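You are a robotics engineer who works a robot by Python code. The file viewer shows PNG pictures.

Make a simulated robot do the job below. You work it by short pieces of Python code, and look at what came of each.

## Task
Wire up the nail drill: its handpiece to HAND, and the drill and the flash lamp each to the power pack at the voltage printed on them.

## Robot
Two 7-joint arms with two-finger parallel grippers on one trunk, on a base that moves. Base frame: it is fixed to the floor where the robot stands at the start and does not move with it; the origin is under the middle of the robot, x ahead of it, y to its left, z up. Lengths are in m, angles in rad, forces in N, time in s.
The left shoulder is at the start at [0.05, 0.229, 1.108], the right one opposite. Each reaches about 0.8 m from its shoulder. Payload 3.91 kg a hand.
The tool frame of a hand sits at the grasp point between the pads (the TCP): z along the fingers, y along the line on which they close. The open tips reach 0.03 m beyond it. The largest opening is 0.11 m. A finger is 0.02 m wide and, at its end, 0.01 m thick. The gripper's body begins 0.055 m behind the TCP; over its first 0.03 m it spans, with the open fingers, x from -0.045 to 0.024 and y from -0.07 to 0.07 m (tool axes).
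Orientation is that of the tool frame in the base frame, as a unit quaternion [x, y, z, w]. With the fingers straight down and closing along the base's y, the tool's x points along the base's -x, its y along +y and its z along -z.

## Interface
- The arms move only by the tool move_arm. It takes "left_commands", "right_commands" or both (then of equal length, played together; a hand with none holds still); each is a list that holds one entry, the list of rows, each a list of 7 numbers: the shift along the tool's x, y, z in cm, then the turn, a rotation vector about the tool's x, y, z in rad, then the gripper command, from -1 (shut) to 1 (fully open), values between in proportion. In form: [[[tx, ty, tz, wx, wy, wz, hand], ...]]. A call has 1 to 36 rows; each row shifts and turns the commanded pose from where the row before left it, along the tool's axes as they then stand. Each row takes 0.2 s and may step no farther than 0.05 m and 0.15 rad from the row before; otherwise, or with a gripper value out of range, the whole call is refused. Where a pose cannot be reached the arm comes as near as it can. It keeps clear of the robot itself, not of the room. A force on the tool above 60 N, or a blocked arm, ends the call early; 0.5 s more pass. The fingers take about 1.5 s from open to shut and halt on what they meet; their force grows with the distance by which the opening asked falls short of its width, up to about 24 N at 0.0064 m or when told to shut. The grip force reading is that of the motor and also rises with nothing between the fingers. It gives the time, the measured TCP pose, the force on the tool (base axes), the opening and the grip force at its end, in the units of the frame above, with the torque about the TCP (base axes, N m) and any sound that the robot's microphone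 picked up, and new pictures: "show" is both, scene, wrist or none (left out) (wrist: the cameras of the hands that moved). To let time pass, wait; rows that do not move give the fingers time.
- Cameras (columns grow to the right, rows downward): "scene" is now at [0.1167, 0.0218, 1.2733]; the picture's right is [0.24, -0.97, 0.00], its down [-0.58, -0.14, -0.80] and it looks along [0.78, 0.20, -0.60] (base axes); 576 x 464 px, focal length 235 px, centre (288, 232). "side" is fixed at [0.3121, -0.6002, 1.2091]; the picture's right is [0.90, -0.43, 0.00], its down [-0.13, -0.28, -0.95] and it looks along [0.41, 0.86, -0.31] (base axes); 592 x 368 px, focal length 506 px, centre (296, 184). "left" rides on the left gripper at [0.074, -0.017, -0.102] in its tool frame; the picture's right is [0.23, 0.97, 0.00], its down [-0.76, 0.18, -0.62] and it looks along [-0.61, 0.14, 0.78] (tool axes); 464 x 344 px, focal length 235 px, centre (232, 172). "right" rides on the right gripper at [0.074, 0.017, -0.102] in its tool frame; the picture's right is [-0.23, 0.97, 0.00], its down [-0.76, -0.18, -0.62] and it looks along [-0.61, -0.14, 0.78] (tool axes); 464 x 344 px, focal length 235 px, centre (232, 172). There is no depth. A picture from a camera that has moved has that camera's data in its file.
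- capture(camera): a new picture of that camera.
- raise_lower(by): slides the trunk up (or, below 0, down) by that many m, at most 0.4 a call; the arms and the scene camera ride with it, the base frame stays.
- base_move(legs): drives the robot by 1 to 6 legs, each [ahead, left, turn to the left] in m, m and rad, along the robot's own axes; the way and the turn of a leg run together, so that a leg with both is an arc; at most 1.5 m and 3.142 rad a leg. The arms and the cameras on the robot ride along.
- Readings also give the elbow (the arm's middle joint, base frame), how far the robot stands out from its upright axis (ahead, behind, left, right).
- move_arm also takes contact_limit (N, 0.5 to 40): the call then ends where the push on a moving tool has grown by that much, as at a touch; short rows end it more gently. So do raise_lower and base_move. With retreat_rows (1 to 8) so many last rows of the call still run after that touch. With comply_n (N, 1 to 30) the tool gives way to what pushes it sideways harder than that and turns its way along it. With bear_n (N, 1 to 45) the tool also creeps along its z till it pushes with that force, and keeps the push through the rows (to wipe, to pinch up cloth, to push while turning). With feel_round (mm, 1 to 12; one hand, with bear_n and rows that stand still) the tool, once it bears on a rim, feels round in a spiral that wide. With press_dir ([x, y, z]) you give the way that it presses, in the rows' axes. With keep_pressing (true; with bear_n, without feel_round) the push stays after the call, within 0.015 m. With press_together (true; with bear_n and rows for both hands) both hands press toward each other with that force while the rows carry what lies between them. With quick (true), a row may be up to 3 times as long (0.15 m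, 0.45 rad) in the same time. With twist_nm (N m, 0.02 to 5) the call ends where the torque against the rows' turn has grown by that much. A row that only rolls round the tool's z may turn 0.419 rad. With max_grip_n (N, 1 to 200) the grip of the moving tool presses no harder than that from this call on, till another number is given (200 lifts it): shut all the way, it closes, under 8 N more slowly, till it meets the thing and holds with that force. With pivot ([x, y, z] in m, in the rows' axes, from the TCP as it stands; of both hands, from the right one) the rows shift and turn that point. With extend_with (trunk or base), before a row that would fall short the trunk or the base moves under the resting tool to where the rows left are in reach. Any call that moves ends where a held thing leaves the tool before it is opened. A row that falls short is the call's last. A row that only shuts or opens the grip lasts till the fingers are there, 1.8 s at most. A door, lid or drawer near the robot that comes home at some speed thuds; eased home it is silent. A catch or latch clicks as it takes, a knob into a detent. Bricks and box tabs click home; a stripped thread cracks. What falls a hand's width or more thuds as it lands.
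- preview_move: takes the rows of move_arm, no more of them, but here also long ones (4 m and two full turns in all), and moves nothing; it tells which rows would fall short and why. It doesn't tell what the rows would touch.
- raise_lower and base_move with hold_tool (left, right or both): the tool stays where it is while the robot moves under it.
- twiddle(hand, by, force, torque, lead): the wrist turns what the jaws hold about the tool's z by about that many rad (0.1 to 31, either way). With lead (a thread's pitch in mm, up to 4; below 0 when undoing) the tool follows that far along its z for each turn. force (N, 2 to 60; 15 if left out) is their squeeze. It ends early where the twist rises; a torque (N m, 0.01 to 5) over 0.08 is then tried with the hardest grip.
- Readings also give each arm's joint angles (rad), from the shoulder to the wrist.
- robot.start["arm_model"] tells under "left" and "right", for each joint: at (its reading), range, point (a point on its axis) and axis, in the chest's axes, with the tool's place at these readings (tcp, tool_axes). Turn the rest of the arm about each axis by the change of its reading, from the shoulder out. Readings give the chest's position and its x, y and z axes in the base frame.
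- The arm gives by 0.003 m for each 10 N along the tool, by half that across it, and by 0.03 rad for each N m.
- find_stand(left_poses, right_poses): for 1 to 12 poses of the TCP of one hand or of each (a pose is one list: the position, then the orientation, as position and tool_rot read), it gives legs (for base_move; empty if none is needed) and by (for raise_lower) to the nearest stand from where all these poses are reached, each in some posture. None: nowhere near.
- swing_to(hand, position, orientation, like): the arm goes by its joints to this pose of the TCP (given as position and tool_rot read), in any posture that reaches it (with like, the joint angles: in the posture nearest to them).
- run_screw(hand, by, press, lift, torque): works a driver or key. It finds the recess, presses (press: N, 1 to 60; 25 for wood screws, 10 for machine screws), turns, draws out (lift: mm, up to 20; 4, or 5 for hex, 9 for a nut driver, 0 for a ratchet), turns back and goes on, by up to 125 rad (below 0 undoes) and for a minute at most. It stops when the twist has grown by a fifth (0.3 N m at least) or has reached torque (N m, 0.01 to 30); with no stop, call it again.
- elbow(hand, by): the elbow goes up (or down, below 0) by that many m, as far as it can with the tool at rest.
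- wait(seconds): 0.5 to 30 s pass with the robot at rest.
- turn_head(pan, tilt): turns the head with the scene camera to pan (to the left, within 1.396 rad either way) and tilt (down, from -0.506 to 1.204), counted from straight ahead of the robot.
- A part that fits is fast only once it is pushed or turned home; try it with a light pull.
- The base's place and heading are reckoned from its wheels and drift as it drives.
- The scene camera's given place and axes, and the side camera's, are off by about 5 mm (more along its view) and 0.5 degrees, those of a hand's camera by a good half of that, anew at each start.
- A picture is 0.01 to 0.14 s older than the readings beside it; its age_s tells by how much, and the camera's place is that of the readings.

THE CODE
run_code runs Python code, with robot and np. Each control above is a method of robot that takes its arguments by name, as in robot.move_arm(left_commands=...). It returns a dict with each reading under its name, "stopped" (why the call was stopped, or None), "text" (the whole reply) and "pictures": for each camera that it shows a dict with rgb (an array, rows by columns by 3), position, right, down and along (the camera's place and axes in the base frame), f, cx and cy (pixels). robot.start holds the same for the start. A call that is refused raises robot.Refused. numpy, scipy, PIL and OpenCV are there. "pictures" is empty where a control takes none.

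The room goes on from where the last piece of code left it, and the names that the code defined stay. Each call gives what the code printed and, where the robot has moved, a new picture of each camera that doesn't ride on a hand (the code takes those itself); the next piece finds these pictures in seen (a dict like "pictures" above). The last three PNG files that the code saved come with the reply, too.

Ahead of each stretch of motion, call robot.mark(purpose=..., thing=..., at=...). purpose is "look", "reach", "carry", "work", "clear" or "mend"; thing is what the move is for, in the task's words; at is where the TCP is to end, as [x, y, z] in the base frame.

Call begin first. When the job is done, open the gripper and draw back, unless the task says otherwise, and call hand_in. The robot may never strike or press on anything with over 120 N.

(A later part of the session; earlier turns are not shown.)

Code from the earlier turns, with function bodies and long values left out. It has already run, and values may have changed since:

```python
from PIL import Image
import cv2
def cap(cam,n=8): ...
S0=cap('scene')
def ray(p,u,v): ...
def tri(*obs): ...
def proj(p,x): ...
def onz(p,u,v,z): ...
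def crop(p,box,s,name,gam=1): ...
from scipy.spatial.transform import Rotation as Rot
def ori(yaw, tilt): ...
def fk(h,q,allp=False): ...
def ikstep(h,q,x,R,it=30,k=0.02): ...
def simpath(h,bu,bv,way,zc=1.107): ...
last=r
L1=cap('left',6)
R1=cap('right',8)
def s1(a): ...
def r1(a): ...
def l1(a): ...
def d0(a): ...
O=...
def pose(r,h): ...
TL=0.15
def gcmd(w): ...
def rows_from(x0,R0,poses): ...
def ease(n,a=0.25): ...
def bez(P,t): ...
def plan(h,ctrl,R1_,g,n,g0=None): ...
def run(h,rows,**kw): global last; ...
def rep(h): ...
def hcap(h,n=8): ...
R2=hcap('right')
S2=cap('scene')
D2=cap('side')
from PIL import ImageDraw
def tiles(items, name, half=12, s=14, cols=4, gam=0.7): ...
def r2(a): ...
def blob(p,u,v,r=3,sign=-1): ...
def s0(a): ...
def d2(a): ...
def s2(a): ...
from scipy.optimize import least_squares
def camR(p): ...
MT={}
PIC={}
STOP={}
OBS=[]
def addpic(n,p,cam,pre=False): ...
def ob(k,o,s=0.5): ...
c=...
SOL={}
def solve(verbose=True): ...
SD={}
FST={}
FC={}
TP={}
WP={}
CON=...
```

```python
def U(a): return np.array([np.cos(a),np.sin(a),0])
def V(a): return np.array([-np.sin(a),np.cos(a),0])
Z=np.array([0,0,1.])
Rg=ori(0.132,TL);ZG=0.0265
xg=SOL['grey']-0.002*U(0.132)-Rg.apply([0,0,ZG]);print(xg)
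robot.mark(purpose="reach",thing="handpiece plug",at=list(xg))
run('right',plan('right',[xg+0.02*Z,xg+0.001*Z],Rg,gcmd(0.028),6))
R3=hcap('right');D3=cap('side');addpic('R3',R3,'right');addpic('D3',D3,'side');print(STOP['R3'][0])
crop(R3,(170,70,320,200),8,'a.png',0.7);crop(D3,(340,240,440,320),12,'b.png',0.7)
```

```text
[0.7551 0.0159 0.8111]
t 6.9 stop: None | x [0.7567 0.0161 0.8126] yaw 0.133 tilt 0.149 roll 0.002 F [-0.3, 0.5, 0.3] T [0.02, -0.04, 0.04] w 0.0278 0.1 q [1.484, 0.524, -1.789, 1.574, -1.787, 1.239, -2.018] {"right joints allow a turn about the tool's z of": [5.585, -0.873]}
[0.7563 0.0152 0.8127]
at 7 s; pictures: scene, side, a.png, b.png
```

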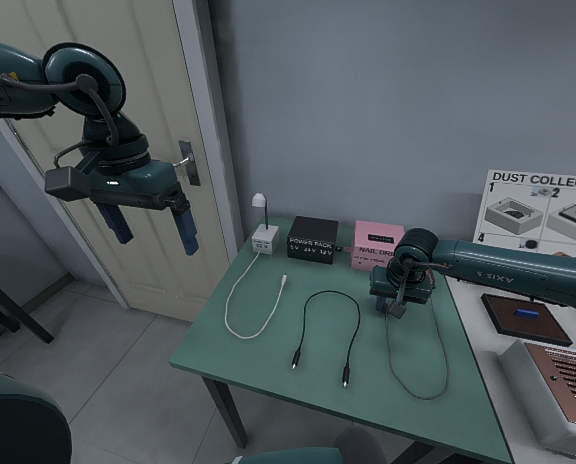

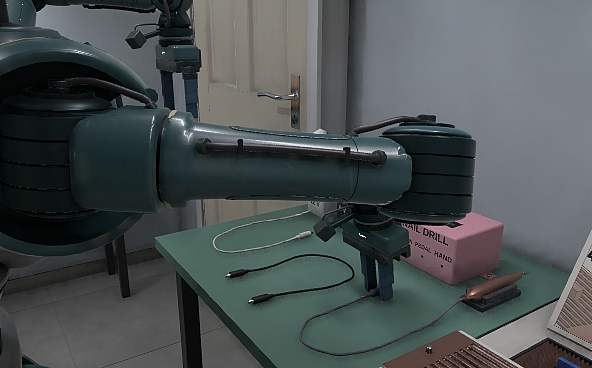

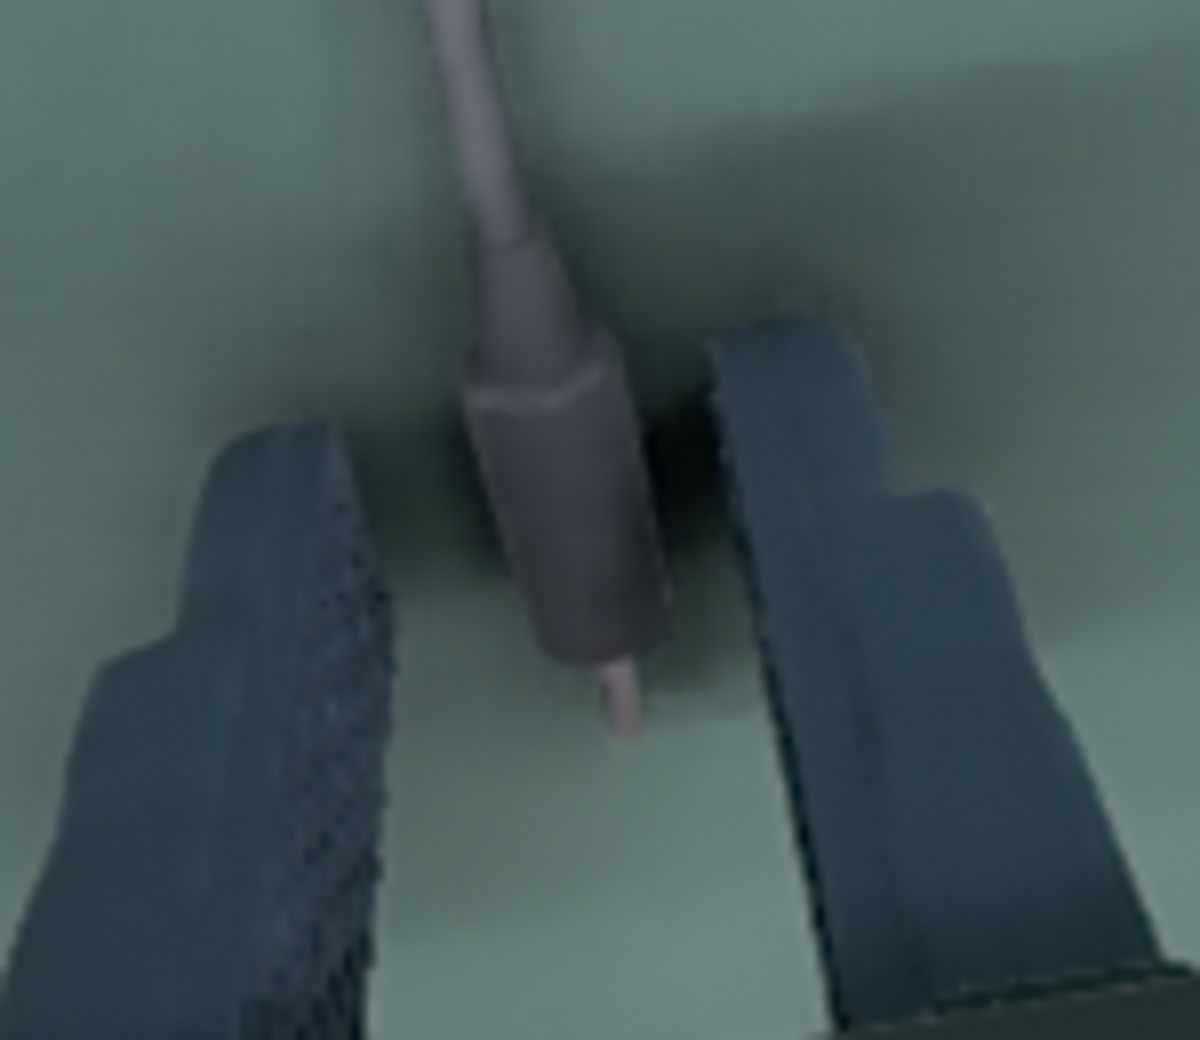

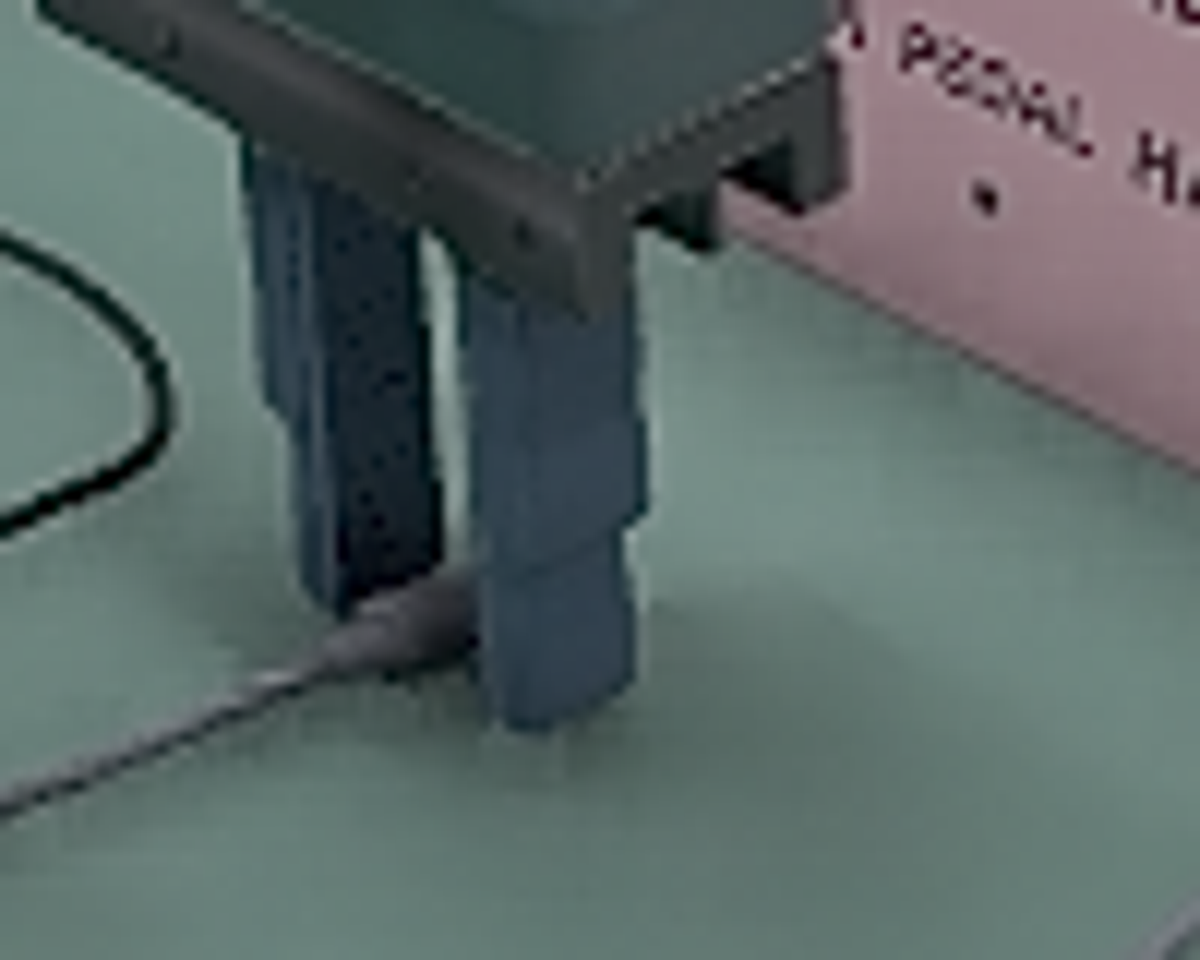

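```python
def r3(a): return (R3,170+a[0]/8,70+a[1]/8)
ob('greytip',r3((627,733)),0.6);ob('greytip',d2((594,803)),0.6)
for o in (r3((503,224)),r2((599,286)),d2((318,898))): ob('greyneck',o,0.6)
for o in (r3((544,358)),r2((616,340)),d2((377,882))): ob('greyrear',o,0.6)
ob(('F','R3',1,1),r3((708,338)),0.4);ob(('F','R3',1,-1),r3((329,418)),0.4);ob(('F','R3',-1,-1),r3((400,612)),0.6)
CON.append(lambda g:[(g(k)[2]-g('greytip')[2])/0.0003 for k in('greyrear','greyneck')])
solve(['greytip','greyrear','greyneck','hand','24in','right','fing','drillBR'])
def intool(n,x): return FST[n][1].T@(x-FST[n][0])
for k in ('greytip','greyrear','greyneck'): print(k,intool('R3',SOL[k]))
print(FST['R3'][0])
d=(SOL['greyrear']-FC['R3']['position'])@FC['R3']['along'];print('dia',np.hypot(157,34)/8*d/235.4)
```

```text
rms 0.49504290612767815 [(('F', 'R1', 1, -1), 'R1', array([-0.8, -0.3])), (('F', 'R3', -1, -1), 'R3', array([-0.4,  1.2]))]
right [-0.0037  0.0026  0.0023 -0.0031 -0.0014 -0.0004] [0.4 0.5 0.7 2.5 2.6 2.1]
fing [0.0094 0.03   0.0006] [0.1 0.3 0.2]
hand [0.8845 0.0071 0.8093] [1.3 0.8 1.1]
24in [0.8723 0.0984 0.8093] [1.3 0.9 1.1]
greytip [0.7857 0.0204 0.7854] [1.  0.6 1. ]
drillBR [ 0.8907 -0.0153  0.781 ] [2.2 1.3 1.6]
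greyneck [0.7362 0.0142 0.7855] [0.7 0.5 1. ]
greyrear [0.747  0.0162 0.7854] [0.8 0.5 1. ]
greytip [-0.0257  0.0017  0.0313]
greyrear [0.0128 0.0026 0.0255]
greyneck [0.0236 0.002  0.0238]
[0.7562 0.0147 0.8126]
dia 0.011624382100674529
at 7 s; pictures: none, as the robot has not moved
```

```python
run('right',[[0.08,0.21,0.08,0,0,0,gcmd(0.02)],[0,0,0,0,0,0,-1]])
R4=hcap('right');addpic('R4',R4,'right');print(STOP['R4'][0]);D4=cap('side')
crop(R4,(170,70,320,200),8,'a.png',0.7);crop(D4,(340,240,440,320),12,'b.png',0.7)
```

```text
t 8.1 stop: None | x [0.7555 0.0176 0.8121] yaw 0.132 tilt 0.150 roll -0.006 F [0.7, 0.8, 0.0] T [0.01, -0.06, 0.0] w 0.0109 24.2 q [1.485, 0.515, -1.792, 1.58, -1.794, 1.244, -2.004] {"right joints allow a turn about the tool's z of": [5.585, -0.873]}
[0.7553 0.0169 0.8123]
at 8 s; pictures: scene, side, a.png, b.png
```

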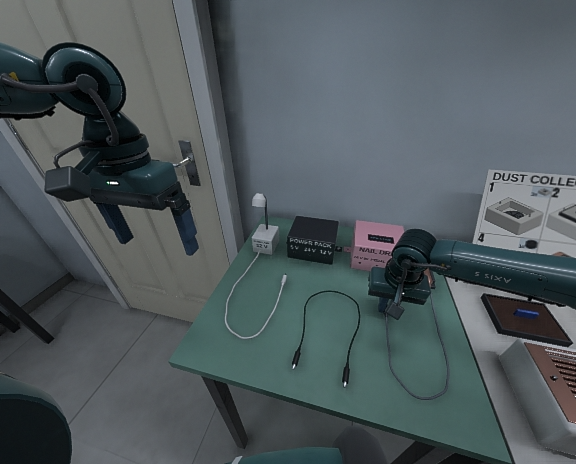

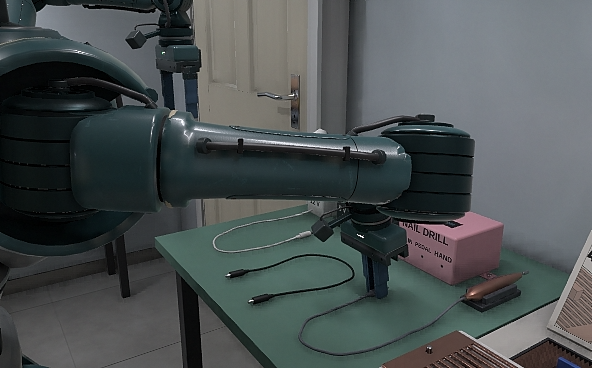

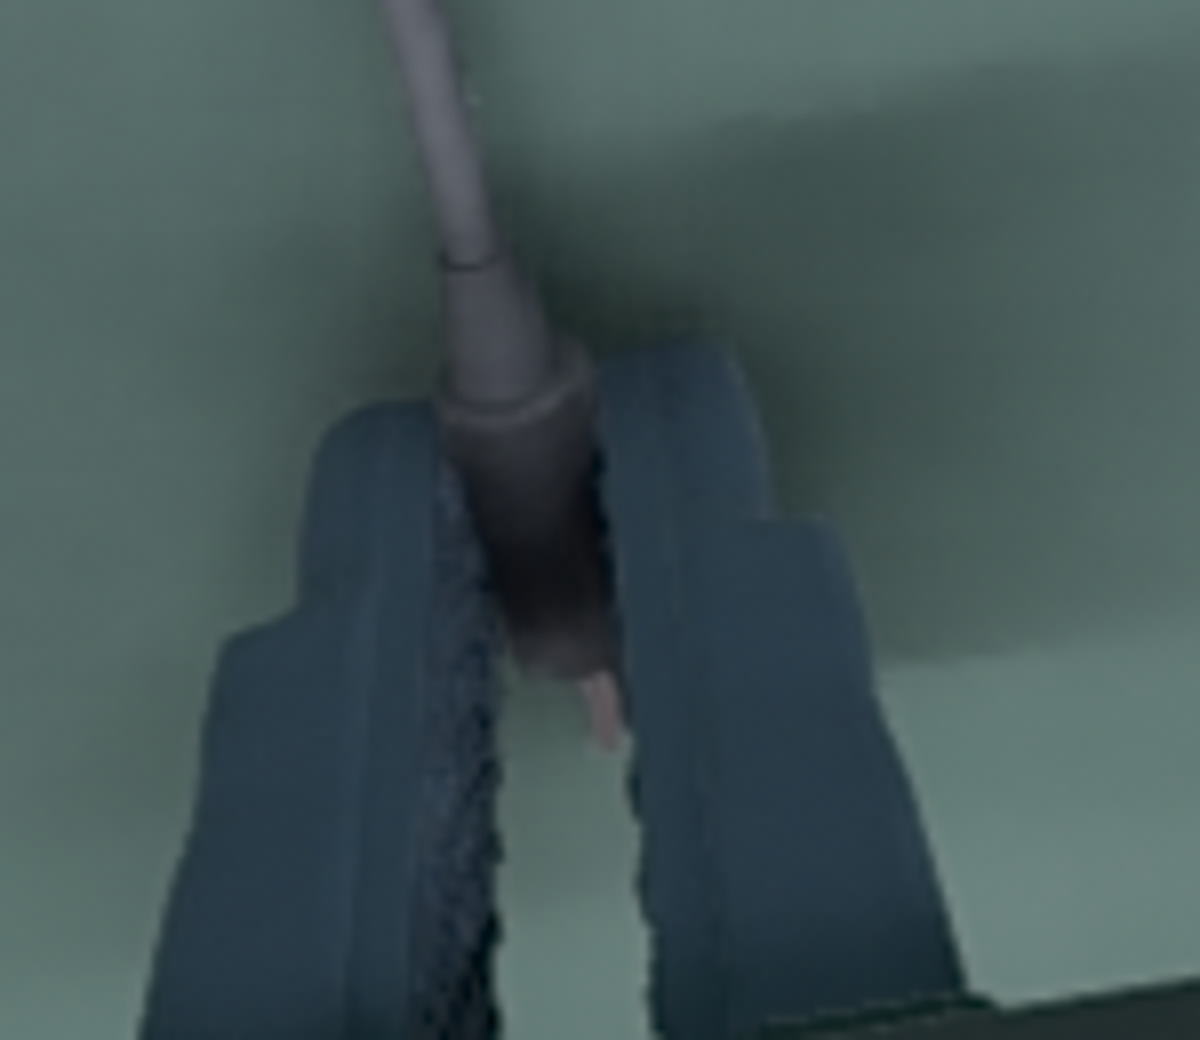

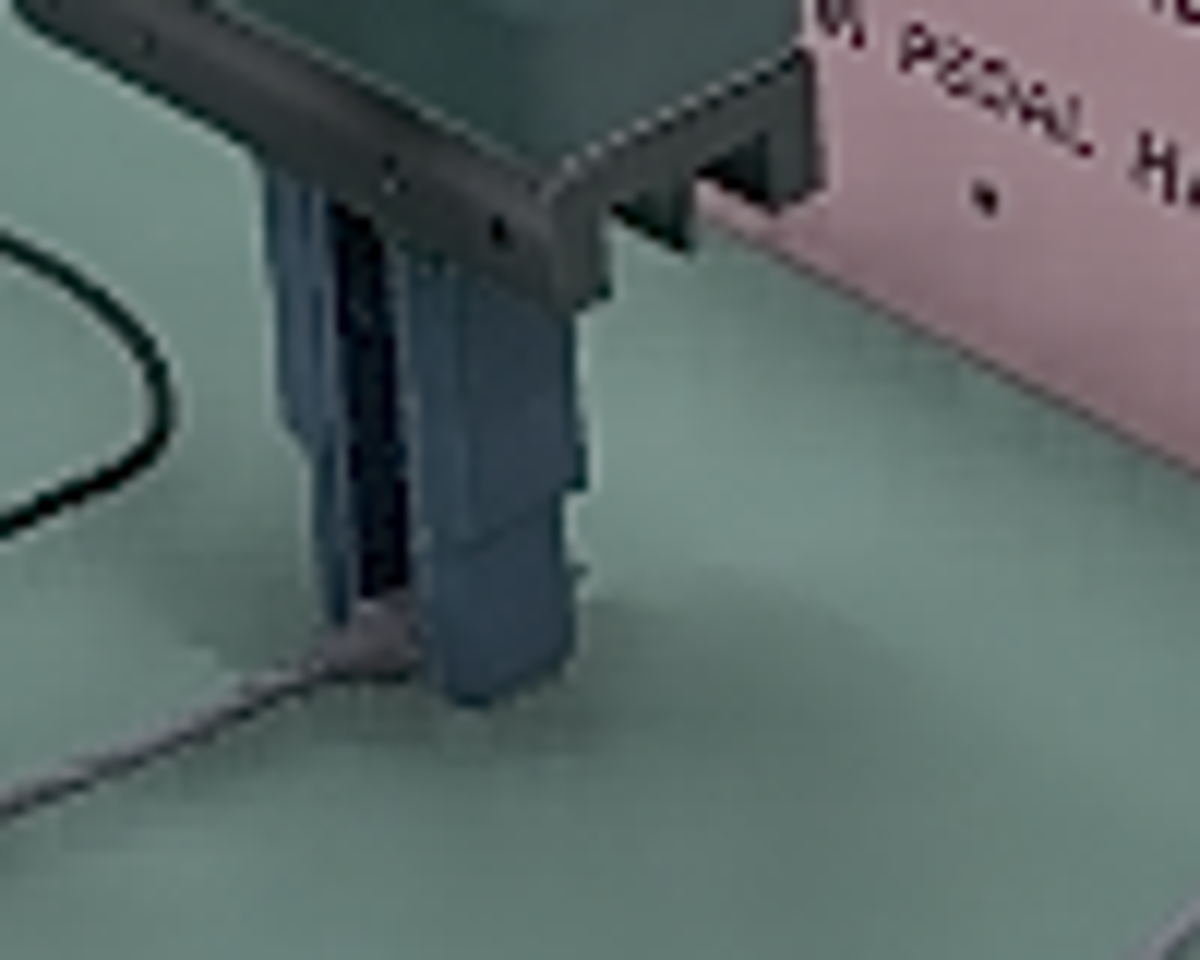

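```python
def hc(p,a): return (p,170+a[0]/8,70+a[1]/8)
FA=0.133
tipT=STOP['R4'][1].inv().apply(SOL['greytip']-STOP['R4'][0]);print(tipT);tipT[1]=0
Ri=ori(FA,TL)
xt=SOL['hand']-0.011*U(FA)-Ri.apply(tipT);x0=pose(last,'right')[0]
robot.mark(purpose="carry",thing="handpiece plug to HAND",at=list(xt))
run('right',plan('right',[x0+0.03*Z,xt-0.04*U(FA)+0.003*Z,xt],Ri,-1,9))
R5=hcap('right');addpic('R5',R5,'right');print(xt,STOP['R5'][0]);D5=cap('side');addpic('D5',D5,'side')
crop(R5,(170,80,320,220),8,'a.png',0.7);crop(D5,(390,225,480,300),12,'b.png',0.7)
```

```text
[-0.0262 -0.0003  0.0312]
t 10.3 stop: None | x [0.8435 0.     0.8346] yaw 0.133 tilt 0.155 roll 0.008 F [-0.6, -0.2, -0.6] T [-0.03, 0.0, 0.02] w 0.0109 23.6 q [1.494, 0.426, -1.728, 1.189, -1.676, 1.257, -2.334] {"right joints allow a turn about the tool's z of": [5.411, -0.524]}
[0.8433 0.0016 0.8362] [0.8432 0.0001 0.835 ]
at 10 s; pictures: scene, side, a.png, b.png
```

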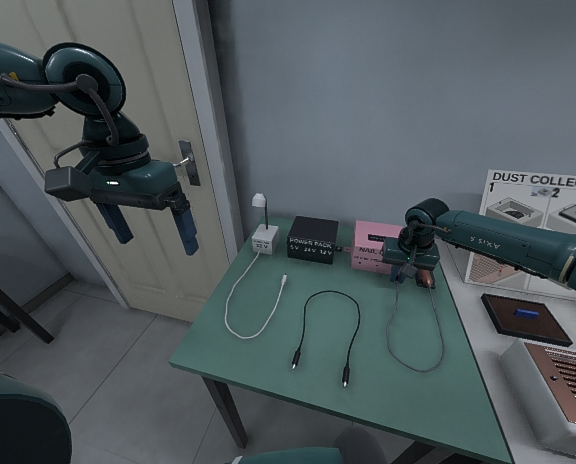

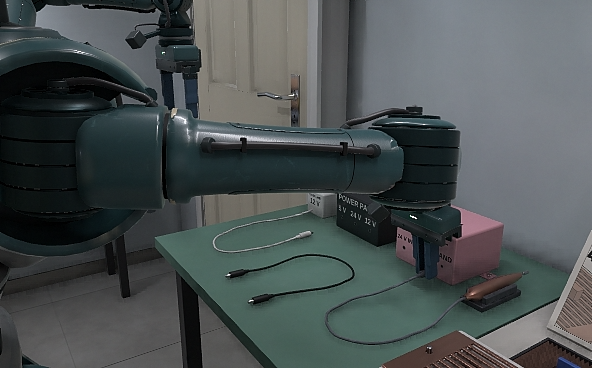

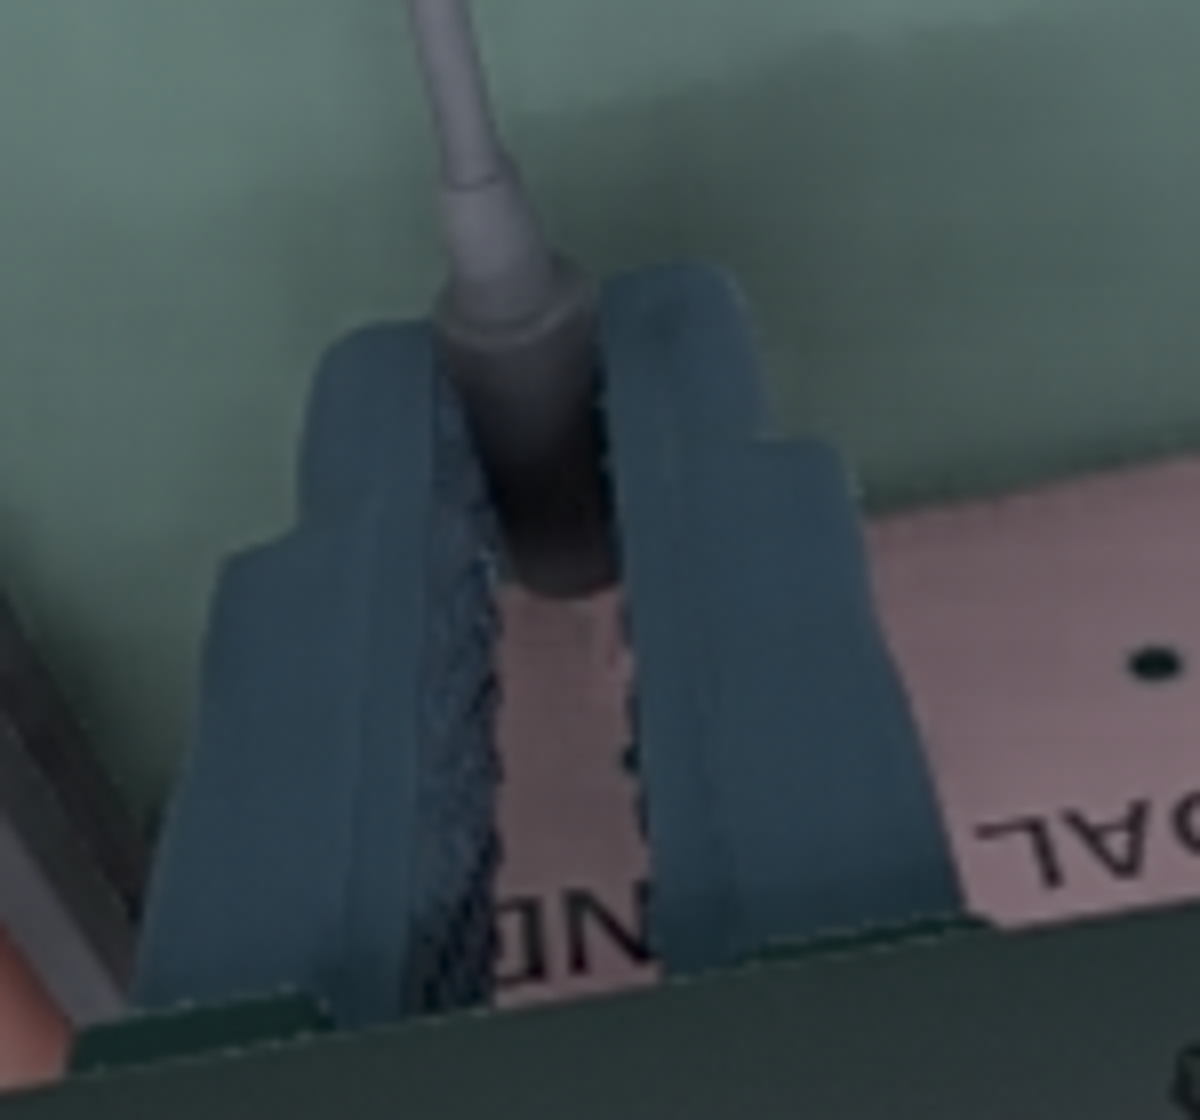

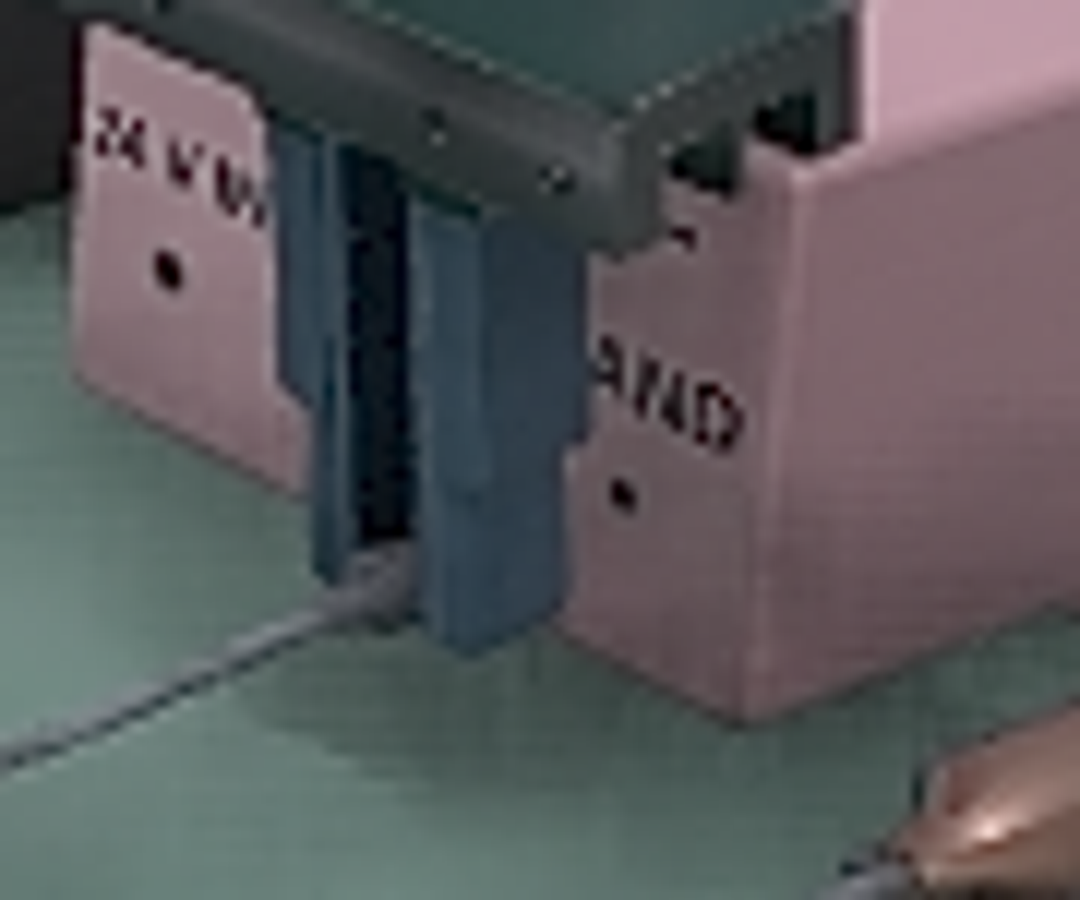

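```python
addpic('D4',D4,'side')
o=blob(R5,170+1155/8,80+664/8,r=5);print(o[1:]);ob('pedal',o,0.2)
ob('hand',(R5,170+(620+27)/8,80+761/8),0.5)
ob('greytip',hc(R4,(608,745)),0.8);ob('greyrear',hc(R4,(514,376)),1.0);ob('greyneck',hc(R4,(474,248)),1.0)
TP['fo']=([.009,-.014,.03],[.003]*3);TP['ff']=([-.009,-.014,.03],[.003]*3);TP['scr']=([.024,-.055,-.06],[.01]*3)
for k,a,b in (('fo',(478,706),(470,656)),('ff',(574,657),(566,612))):
    ob(('T','R4',k),(D4,340+a[0]/12,240+a[1]/12),0.4);ob(('T','R5',k),(D5,390+b[0]/12,225+b[1]/12),0.4)
solve([])
p=proj(FC['R5'],SOL['24in']);o=blob(R5,*p,r=7);print(p,o[1:]);ob('24in',o,0.25)
solve(['hand','24in','greytip','right'])
tipT=intool('R4',SOL['greytip']);print(tipT)
def uvz(d,a=None):
    a=FA if a is None else a
    return np.array([d@U(a),d@V(a),d[2]])
def fromtool(n,x): return FST[n][0]+FST[n][1]@x
def toolray(n,u,v):
    o,d=ray(FC[n],u,v);return intool(n,o),FST[n][1].T@d
o,d=toolray('R5',*hc(R4,(608,745))[1:]);tip2=o+d*((tipT-o)@d);print(tip2)
print('hole - tip (mm)',uvz(SOL['hand']-fromtool('R5',tip2))*1000,'face',np.arctan2(*(SOL['24in']-SOL['hand'])[:2]))
crop(R5,(120,60,464,230),4,'a.png',0.7)
```

```text
(np.float64(314.37765274471616), np.float64(163.0652852917839))
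rms 0.4868453651949736 [(('F', 'R3', -1, -1), 'R3', array([-0.4,  1.3]))]
[383.352  150.2706] (np.float64(383.31558207336917), np.float64(150.58775529103838))
rms 0.48595487933467285 [(('F', 'R3', -1, -1), 'R3', array([-0.4,  1.3]))]
right [-0.0037  0.0024  0.0021 -0.0043 -0.0012 -0.0003] [0.4 0.4 0.7 2.3 2.3 2. ]
hand [0.8854 0.0072 0.8091] [0.9 0.5 0.9]
24in [0.8733 0.0984 0.8091] [0.9 0.7 0.9]
greytip [0.7861 0.0204 0.7854] [0.8 0.4 0.9]
[-0.0266 -0.0003  0.031 ]
[-0.0266 -0.0001  0.031 ]
hole - tip (mm) [12.2618  1.1032  0.7114] face -0.13241951674816071
at 10 s; pictures: a.png
```

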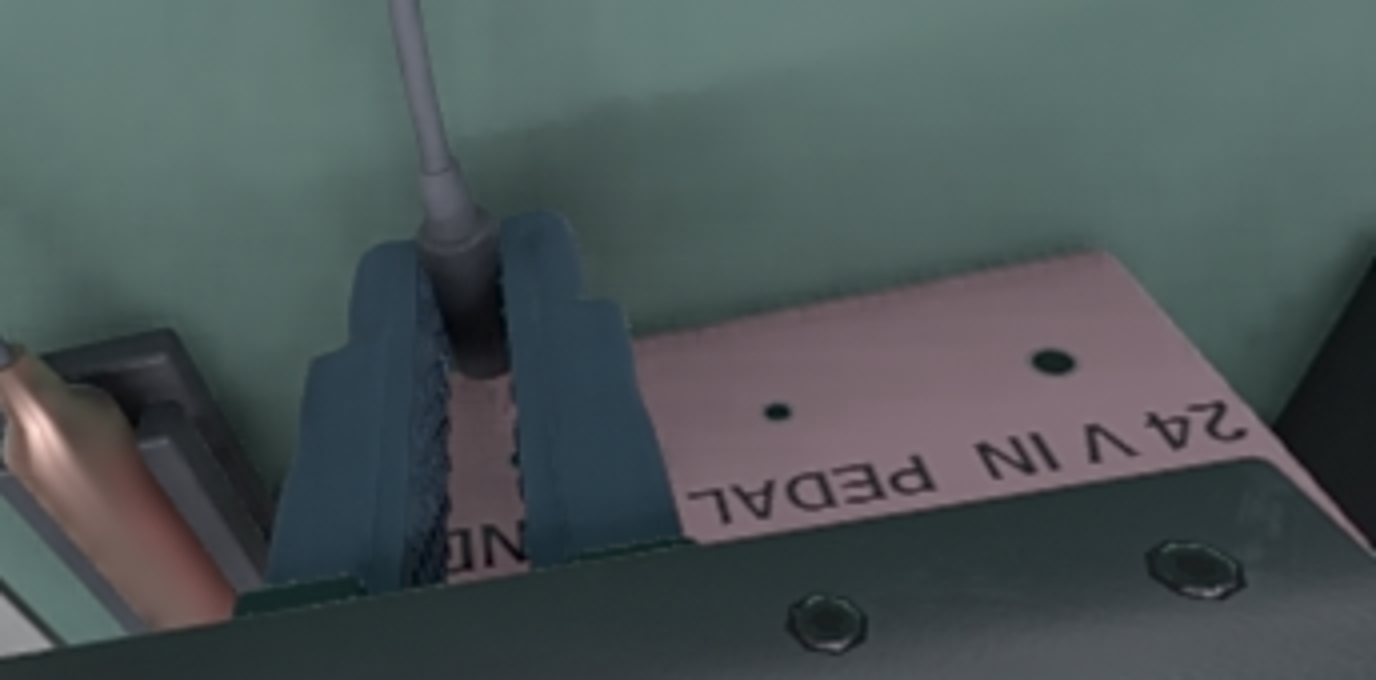

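```python
def relrows(h,steps,g=-1):
    R=pose(last,h)[1]
    return [[float(v) for v in R.inv().apply(s[0]*U(FA)+s[1]*V(FA)+s[2]*Z)/10]+[0,0,0,g] for s in steps]
run('right',relrows('right',[(4.5,0.8,0.5),(3.5,0.3,0.2),(1.8,0,0)]))
R6=hcap('right');addpic('R6',R6,'right');D6=cap('side');addpic('D6',D6,'side')
solve([])
for k,r_ in (('pedal',5),('24in',7)):
    p=proj(FC['R6'],SOL[k]);o=blob(R6,*p,r=r_);print(p,o[1:]);ob(k,o,0.2)
solve(['hand'])
print('hole - tip (mm)',uvz(SOL['hand']-fromtool('R6',tip2))*1000)
crop(R6,(210,130,290,200),14,'a.png',0.6);crop(D6,(390,225,480,300),12,'b.png',0.7)
```

```text
t 11.4 stop: None | x [0.8521 0.0028 0.8352] yaw 0.133 tilt 0.155 roll 0.006 F [-0.2, -0.1, 0.6] T [-0.03, 0.0, -0.01] w 0.0109 23.6 q [1.491, 0.396, -1.721, 1.124, -1.667, 1.258, -2.368] {"right joints allow a turn about the tool's z of": [5.411, -0.524]}
rms 0.48595487933467285 [(('F', 'R3', -1, -1), 'R3', array([-0.4,  1.3]))]
[312.2673 154.339 ] (np.float64(312.8643820567028), np.float64(152.6522262945559))
[383.9871 140.9679] (np.float64(384.6068157088383), np.float64(139.20863482407796))
rms 0.4809411382043527 [(('F', 'R3', -1, -1), 'R3', array([-0.4,  1.2]))]
hand [0.8851 0.0074 0.809 ] [0.9 0.4 0.8]
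hole - tip (mm) [ 2.1599 -0.0187 -0.0653]
at 11 s; pictures: scene, side, a.png, b.png
```

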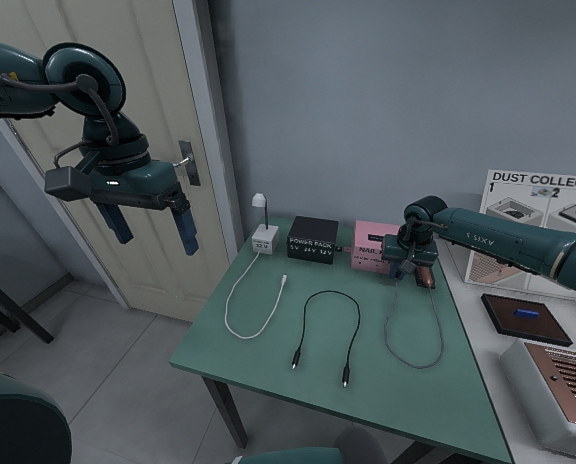

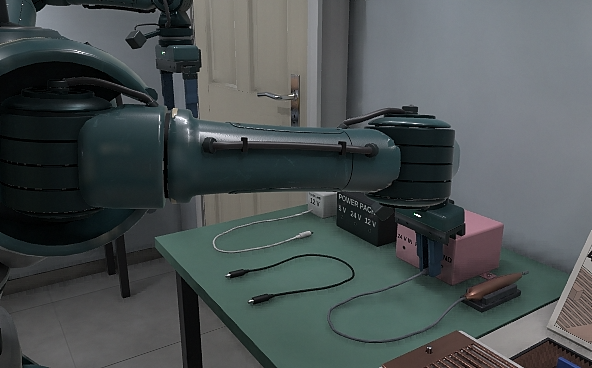

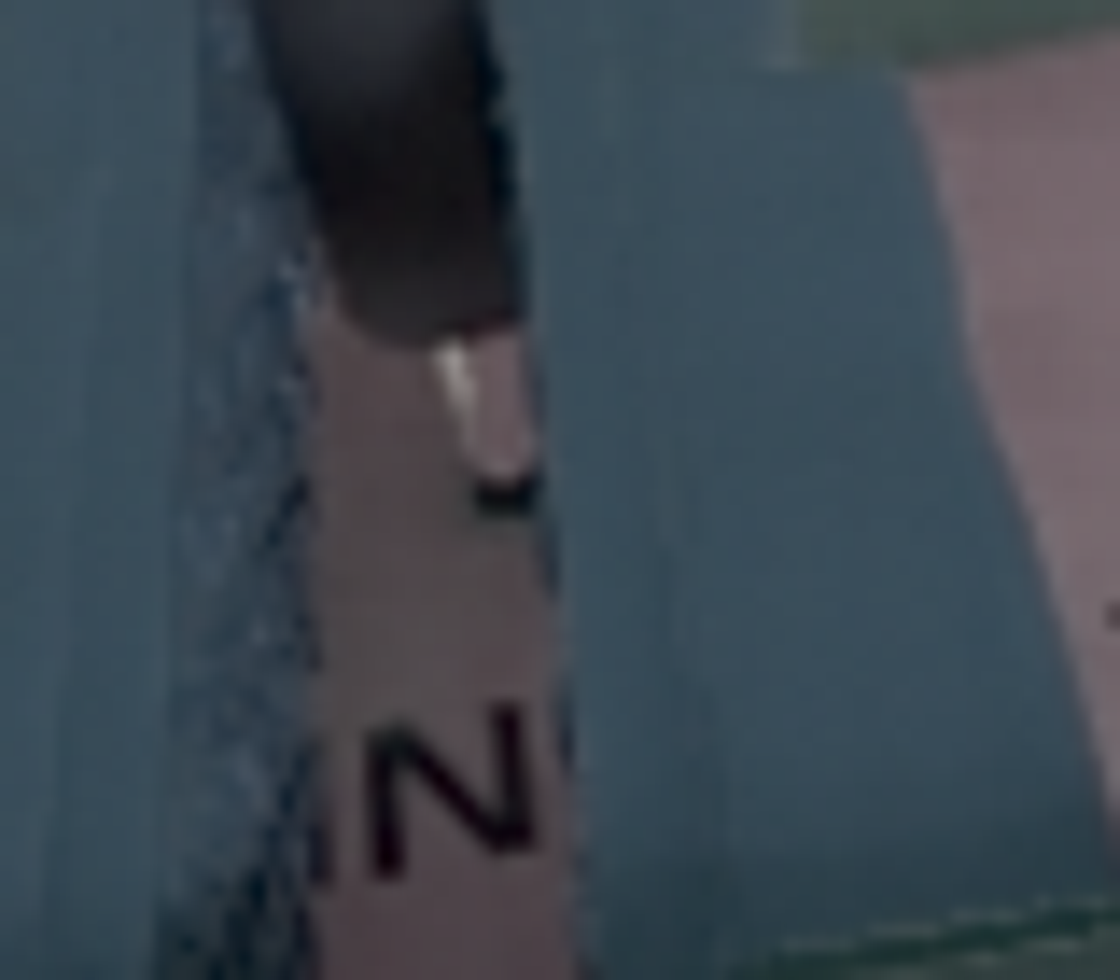

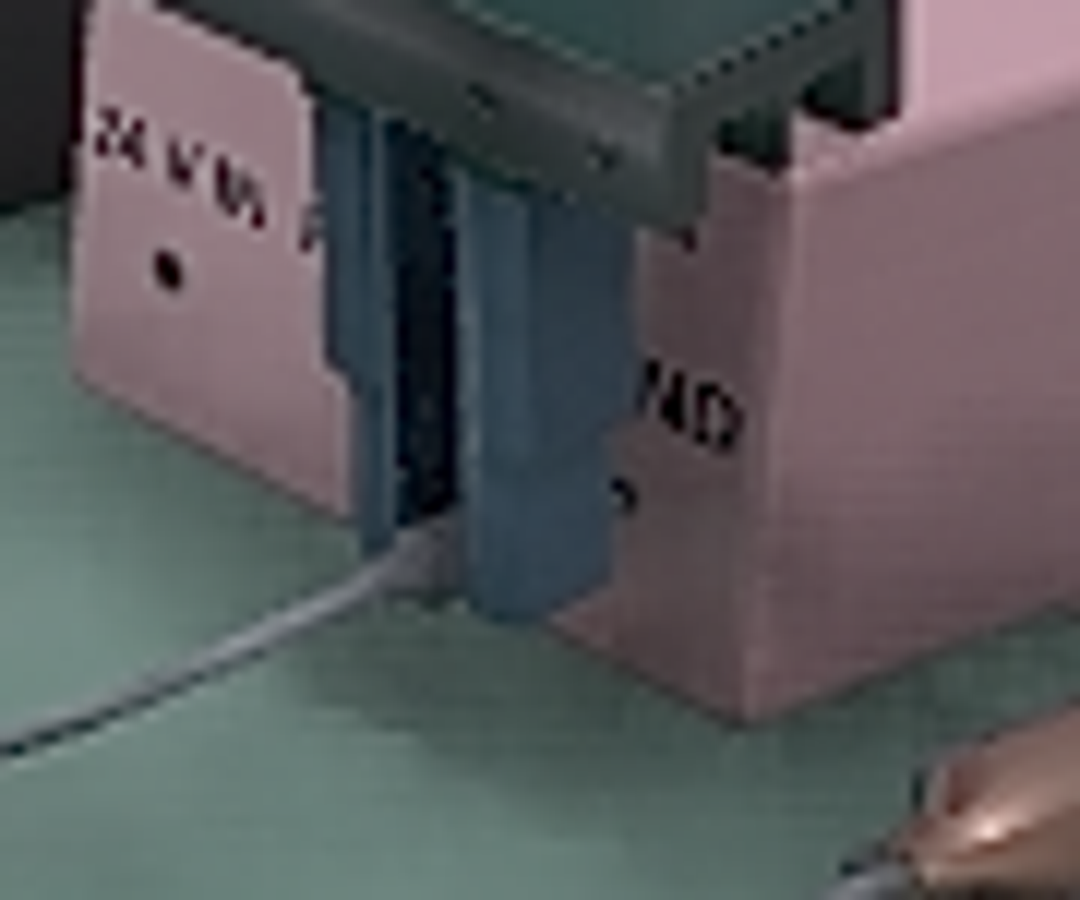

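```python
x0=pose(last,'right')[0]
robot.mark(purpose="work",thing="push handpiece plug into HAND",at=list(x0+0.016*U(FA)))
run('right',relrows('right',[(1.2,0,0)]*4+[(1.8,0,0)]*5+[(1.1,0,0)]*4),contact_limit=10)
print(last['text'])
def check(h,n,tip,hole,feats):
    p=hcap(h);addpic(n,p,h);solve([])
    for k,r_ in feats:
        q=proj(FC[n],SOL[k]);o=blob(p,*q,r=r_);print(k,q,o[1:]);ob(k,o,0.25)
    solve([hole]);print('hole - tip (mm)',uvz(SOL[hole]-fromtool(n,tip))*1000);return p
R7=check('right','R7',tip2,'hand',(('pedal',5),('24in',7)));D7=cap('side')
crop(R7,(170,80,320,220),8,'a.png',0.6);crop(D7,(390,225,480,300),12,'b.png',0.7)
```

```text
t 14.4 stop: stopped in row 12 (right hand): the force on the tool changed by as much as was asked; the commanded pose now lies on the row's line, as far along as the tool got | x [0.8647 0.0047 0.8364] yaw 0.133 tilt 0.143 roll 0.005 F [0.4, -0.2, -0.3] T [-0.02, 0.0, 0.01] w 0.0109 24.0 q [1.484, 0.351, -1.709, 1.021, -1.642, 1.272, -2.433] {"right joints allow a turn about the tool's z of": [5.411, -0.524], 'stopped in row 12 (right hand)': "the force on the tool changed by as much as was asked; the commanded pose now lies on the row's line, as far along as the tool got"}
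time_s: 14.4
left_position: [0.5343, 0.3995, 1.0702]
left_tool_rot: [-0.073, 0.997, 0.0, 0.0]
left_contact_force: [0.2, 0.3, -0.1]
left_wrist_torque: [0.01, -0.02, -0.01]
left_gripper_width: 0.1103
left_finger_force: 0.0
left_joint angles: [-0.281, 2.159, 0.569, 2.089, -0.972, 1.477, -2.4]
left_elbow: [0.2771, 0.5557, 1.2788]
right_position: [0.8647, 0.0047, 0.8364]
right_tool_rot: [-0.066, 0.995, 0.007, 0.071]
right_contact_force: [0.4, -0.2, -0.3]
right_wrist_torque: [-0.02, 0.0, 0.01]
right_gripper_width: 0.0109
right_finger_force: 24.0
right_joint angles: [1.484, 0.351, -1.709, 1.021, -1.642, 1.272, -2.433]
right_elbow: [0.6243, -0.2039, 1.0787]
right joints allow a turn about the tool's z of: [5.411, -0.524]
trunk travel left (down, up): [-0.328, 0.175]
robot x, y, heading: [0.2329, 0.0625, 0.143]
stands out: [0.653, 0.295, 0.555, 0.384]
chest position: [0.233, 0.0605, 1.1067]
chest axes: [[0.9893, 0.1457, 0.0001], [-0.1457, 0.9893, 0.0], [-0.0001, 0.0, 1.0]]
head pan, tilt: [0.244, 0.637]
stopped in row 12 (right hand): the force on the tool changed by as much as was asked; the commanded pose now lies on the row's line, as far along as the tool got
rms 0.4809411382043527 [(('F', 'R3', -1, -1), 'R3', array([-0.4,  1.2]))]
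pedal [312.3762 138.6527] (np.float64(313.1750120702805), np.float64(139.3091496224976))
24in [388.2524 123.806 ] (np.float64(389.21013754426497), np.float64(124.61971123303495))
rms 0.4765946114454963 [(('F', 'R1', 1, -1), 'R1', array([-0.8, -0.3])), (('F', 'R3', -1, -1), 'R3', array([-0.4,  1.2]))]
hand [0.8851 0.0075 0.8091] [0.8 0.4 0.8]
hole - tip (mm) [-9.8035 -0.0622 -0.1269]
at 14 s; pictures: scene, side, a.png, b.png
```

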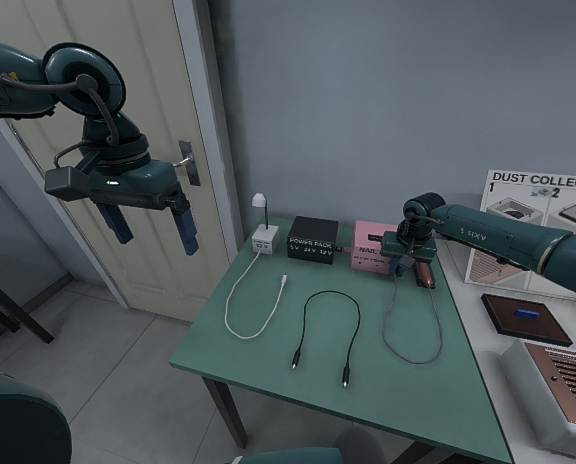

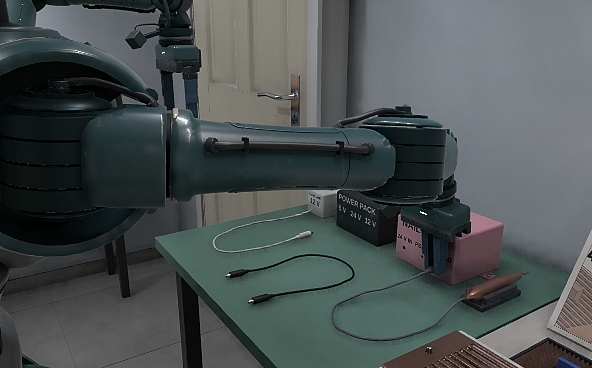

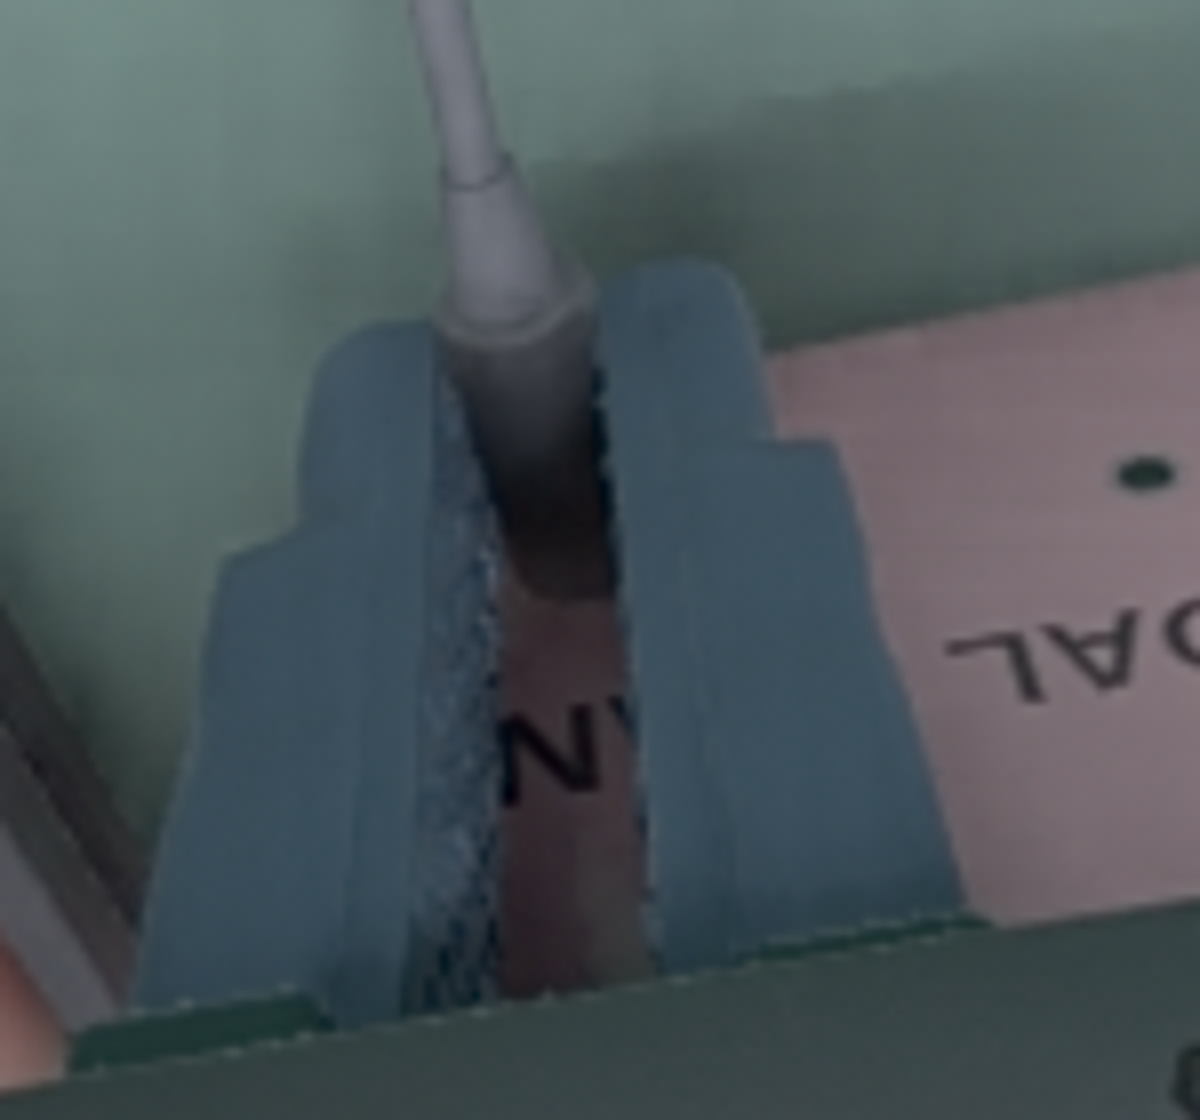

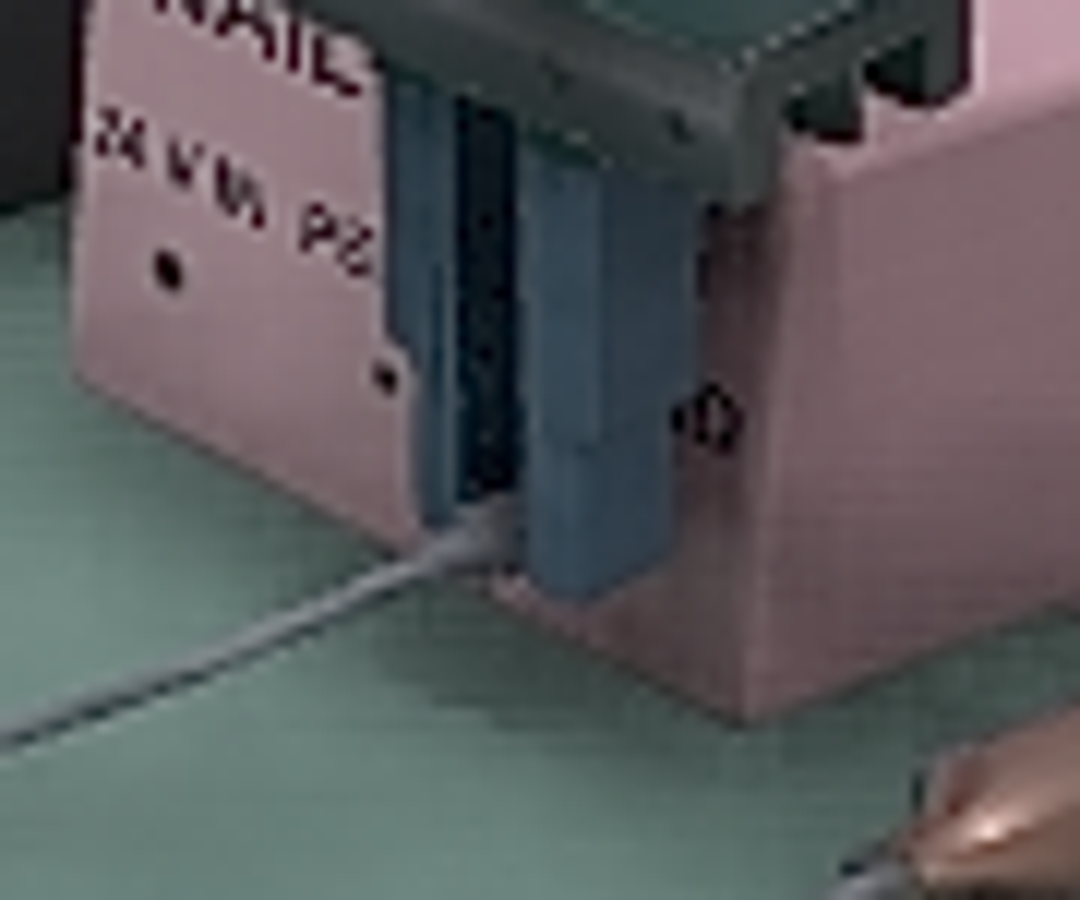

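```python
zt=SOL['greytip'][2]
for n,a in (('R3',(601,663)),('R4',(572,679))):
    x=onz(FC[n],*hc(0,a)[1:],zt+0.0056);print(uvz(SOL['greytip']-x)*1000)
x=onz(FC['D2'],*d2((545,823))[1:],zt);print(uvz(SOL['greytip']-x)*1000)
x=onz(FC['D2'],*d2((515,792))[1:],zt+0.0056);print(uvz(SOL['greytip']-x)*1000)
x=onz(FC['R2'],*r2((643,471))[1:],zt+0.0056);print(uvz(SOL['greytip']-x)*1000)
print(uvz(SOL['greytip']-SOL['greyrear']))
```

```text
[13.6715  0.1387 -5.6   ]
[13.6893  0.5947 -5.6   ]
[9.1323 0.0785 0.    ]
[13.8336 -1.3612 -5.6   ]
[12.9678 -0.4473 -5.6   ]
[ 0.039  -0.0008  0.    ]
at 14 s; pictures: none, as the robot has not moved
```

```python
run('right',relrows('right',[(1.5,0,0)]*2+[(1.0,0,0)]*4+[(0,0,0)]*2),contact_limit=26)
R8=check('right','R8',tip2,'hand',(('pedal',5),('24in',7)));D8=cap('side')
crop(R8,(170,80,320,220),8,'a.png',0.6);crop(D8,(390,225,480,300),12,'b.png',0.7)
```

```text
t 16.1 stop: None | x [0.8684 0.0044 0.8373] yaw 0.135 tilt 0.141 roll 0.007 F [-9.5, -0.5, 0.0] T [-0.02, 0.26, -0.01] w 0.0109 23.7 q [1.48, 0.335, -1.705, 0.984, -1.635, 1.272, -2.457] {'left_mean force': [-0.09, -0.33, -0.09], 'right_mean force': [-9.63, -1.28, 1.09], "right joints allow a turn about the tool's z of": [5.411, -0.524], 'heard': 'snap'}
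rms 0.47659461315451923 [(('F', 'R1', 1, -1), 'R1', array([-0.8, -0.3])), (('F', 'R3', -1, -1), 'R3', array([-0.4,  1.2]))]
pedal [313.721  133.9976] (np.float64(313.2944805280685), np.float64(134.7525436142627))
24in [390.88   118.8377] (np.float64(390.59367521782394), np.float64(119.56423318690386))
rms 0.4724256207115047 [(('F', 'R3', -1, -1), 'R3', array([-0.4,  1.2]))]
hand [0.8852 0.0074 0.8091] [0.7 0.4 0.8]
hole - tip (mm) [-13.4299   0.0259  -0.4052]
at 16 s; pictures: scene, side, a.png, b.png
```

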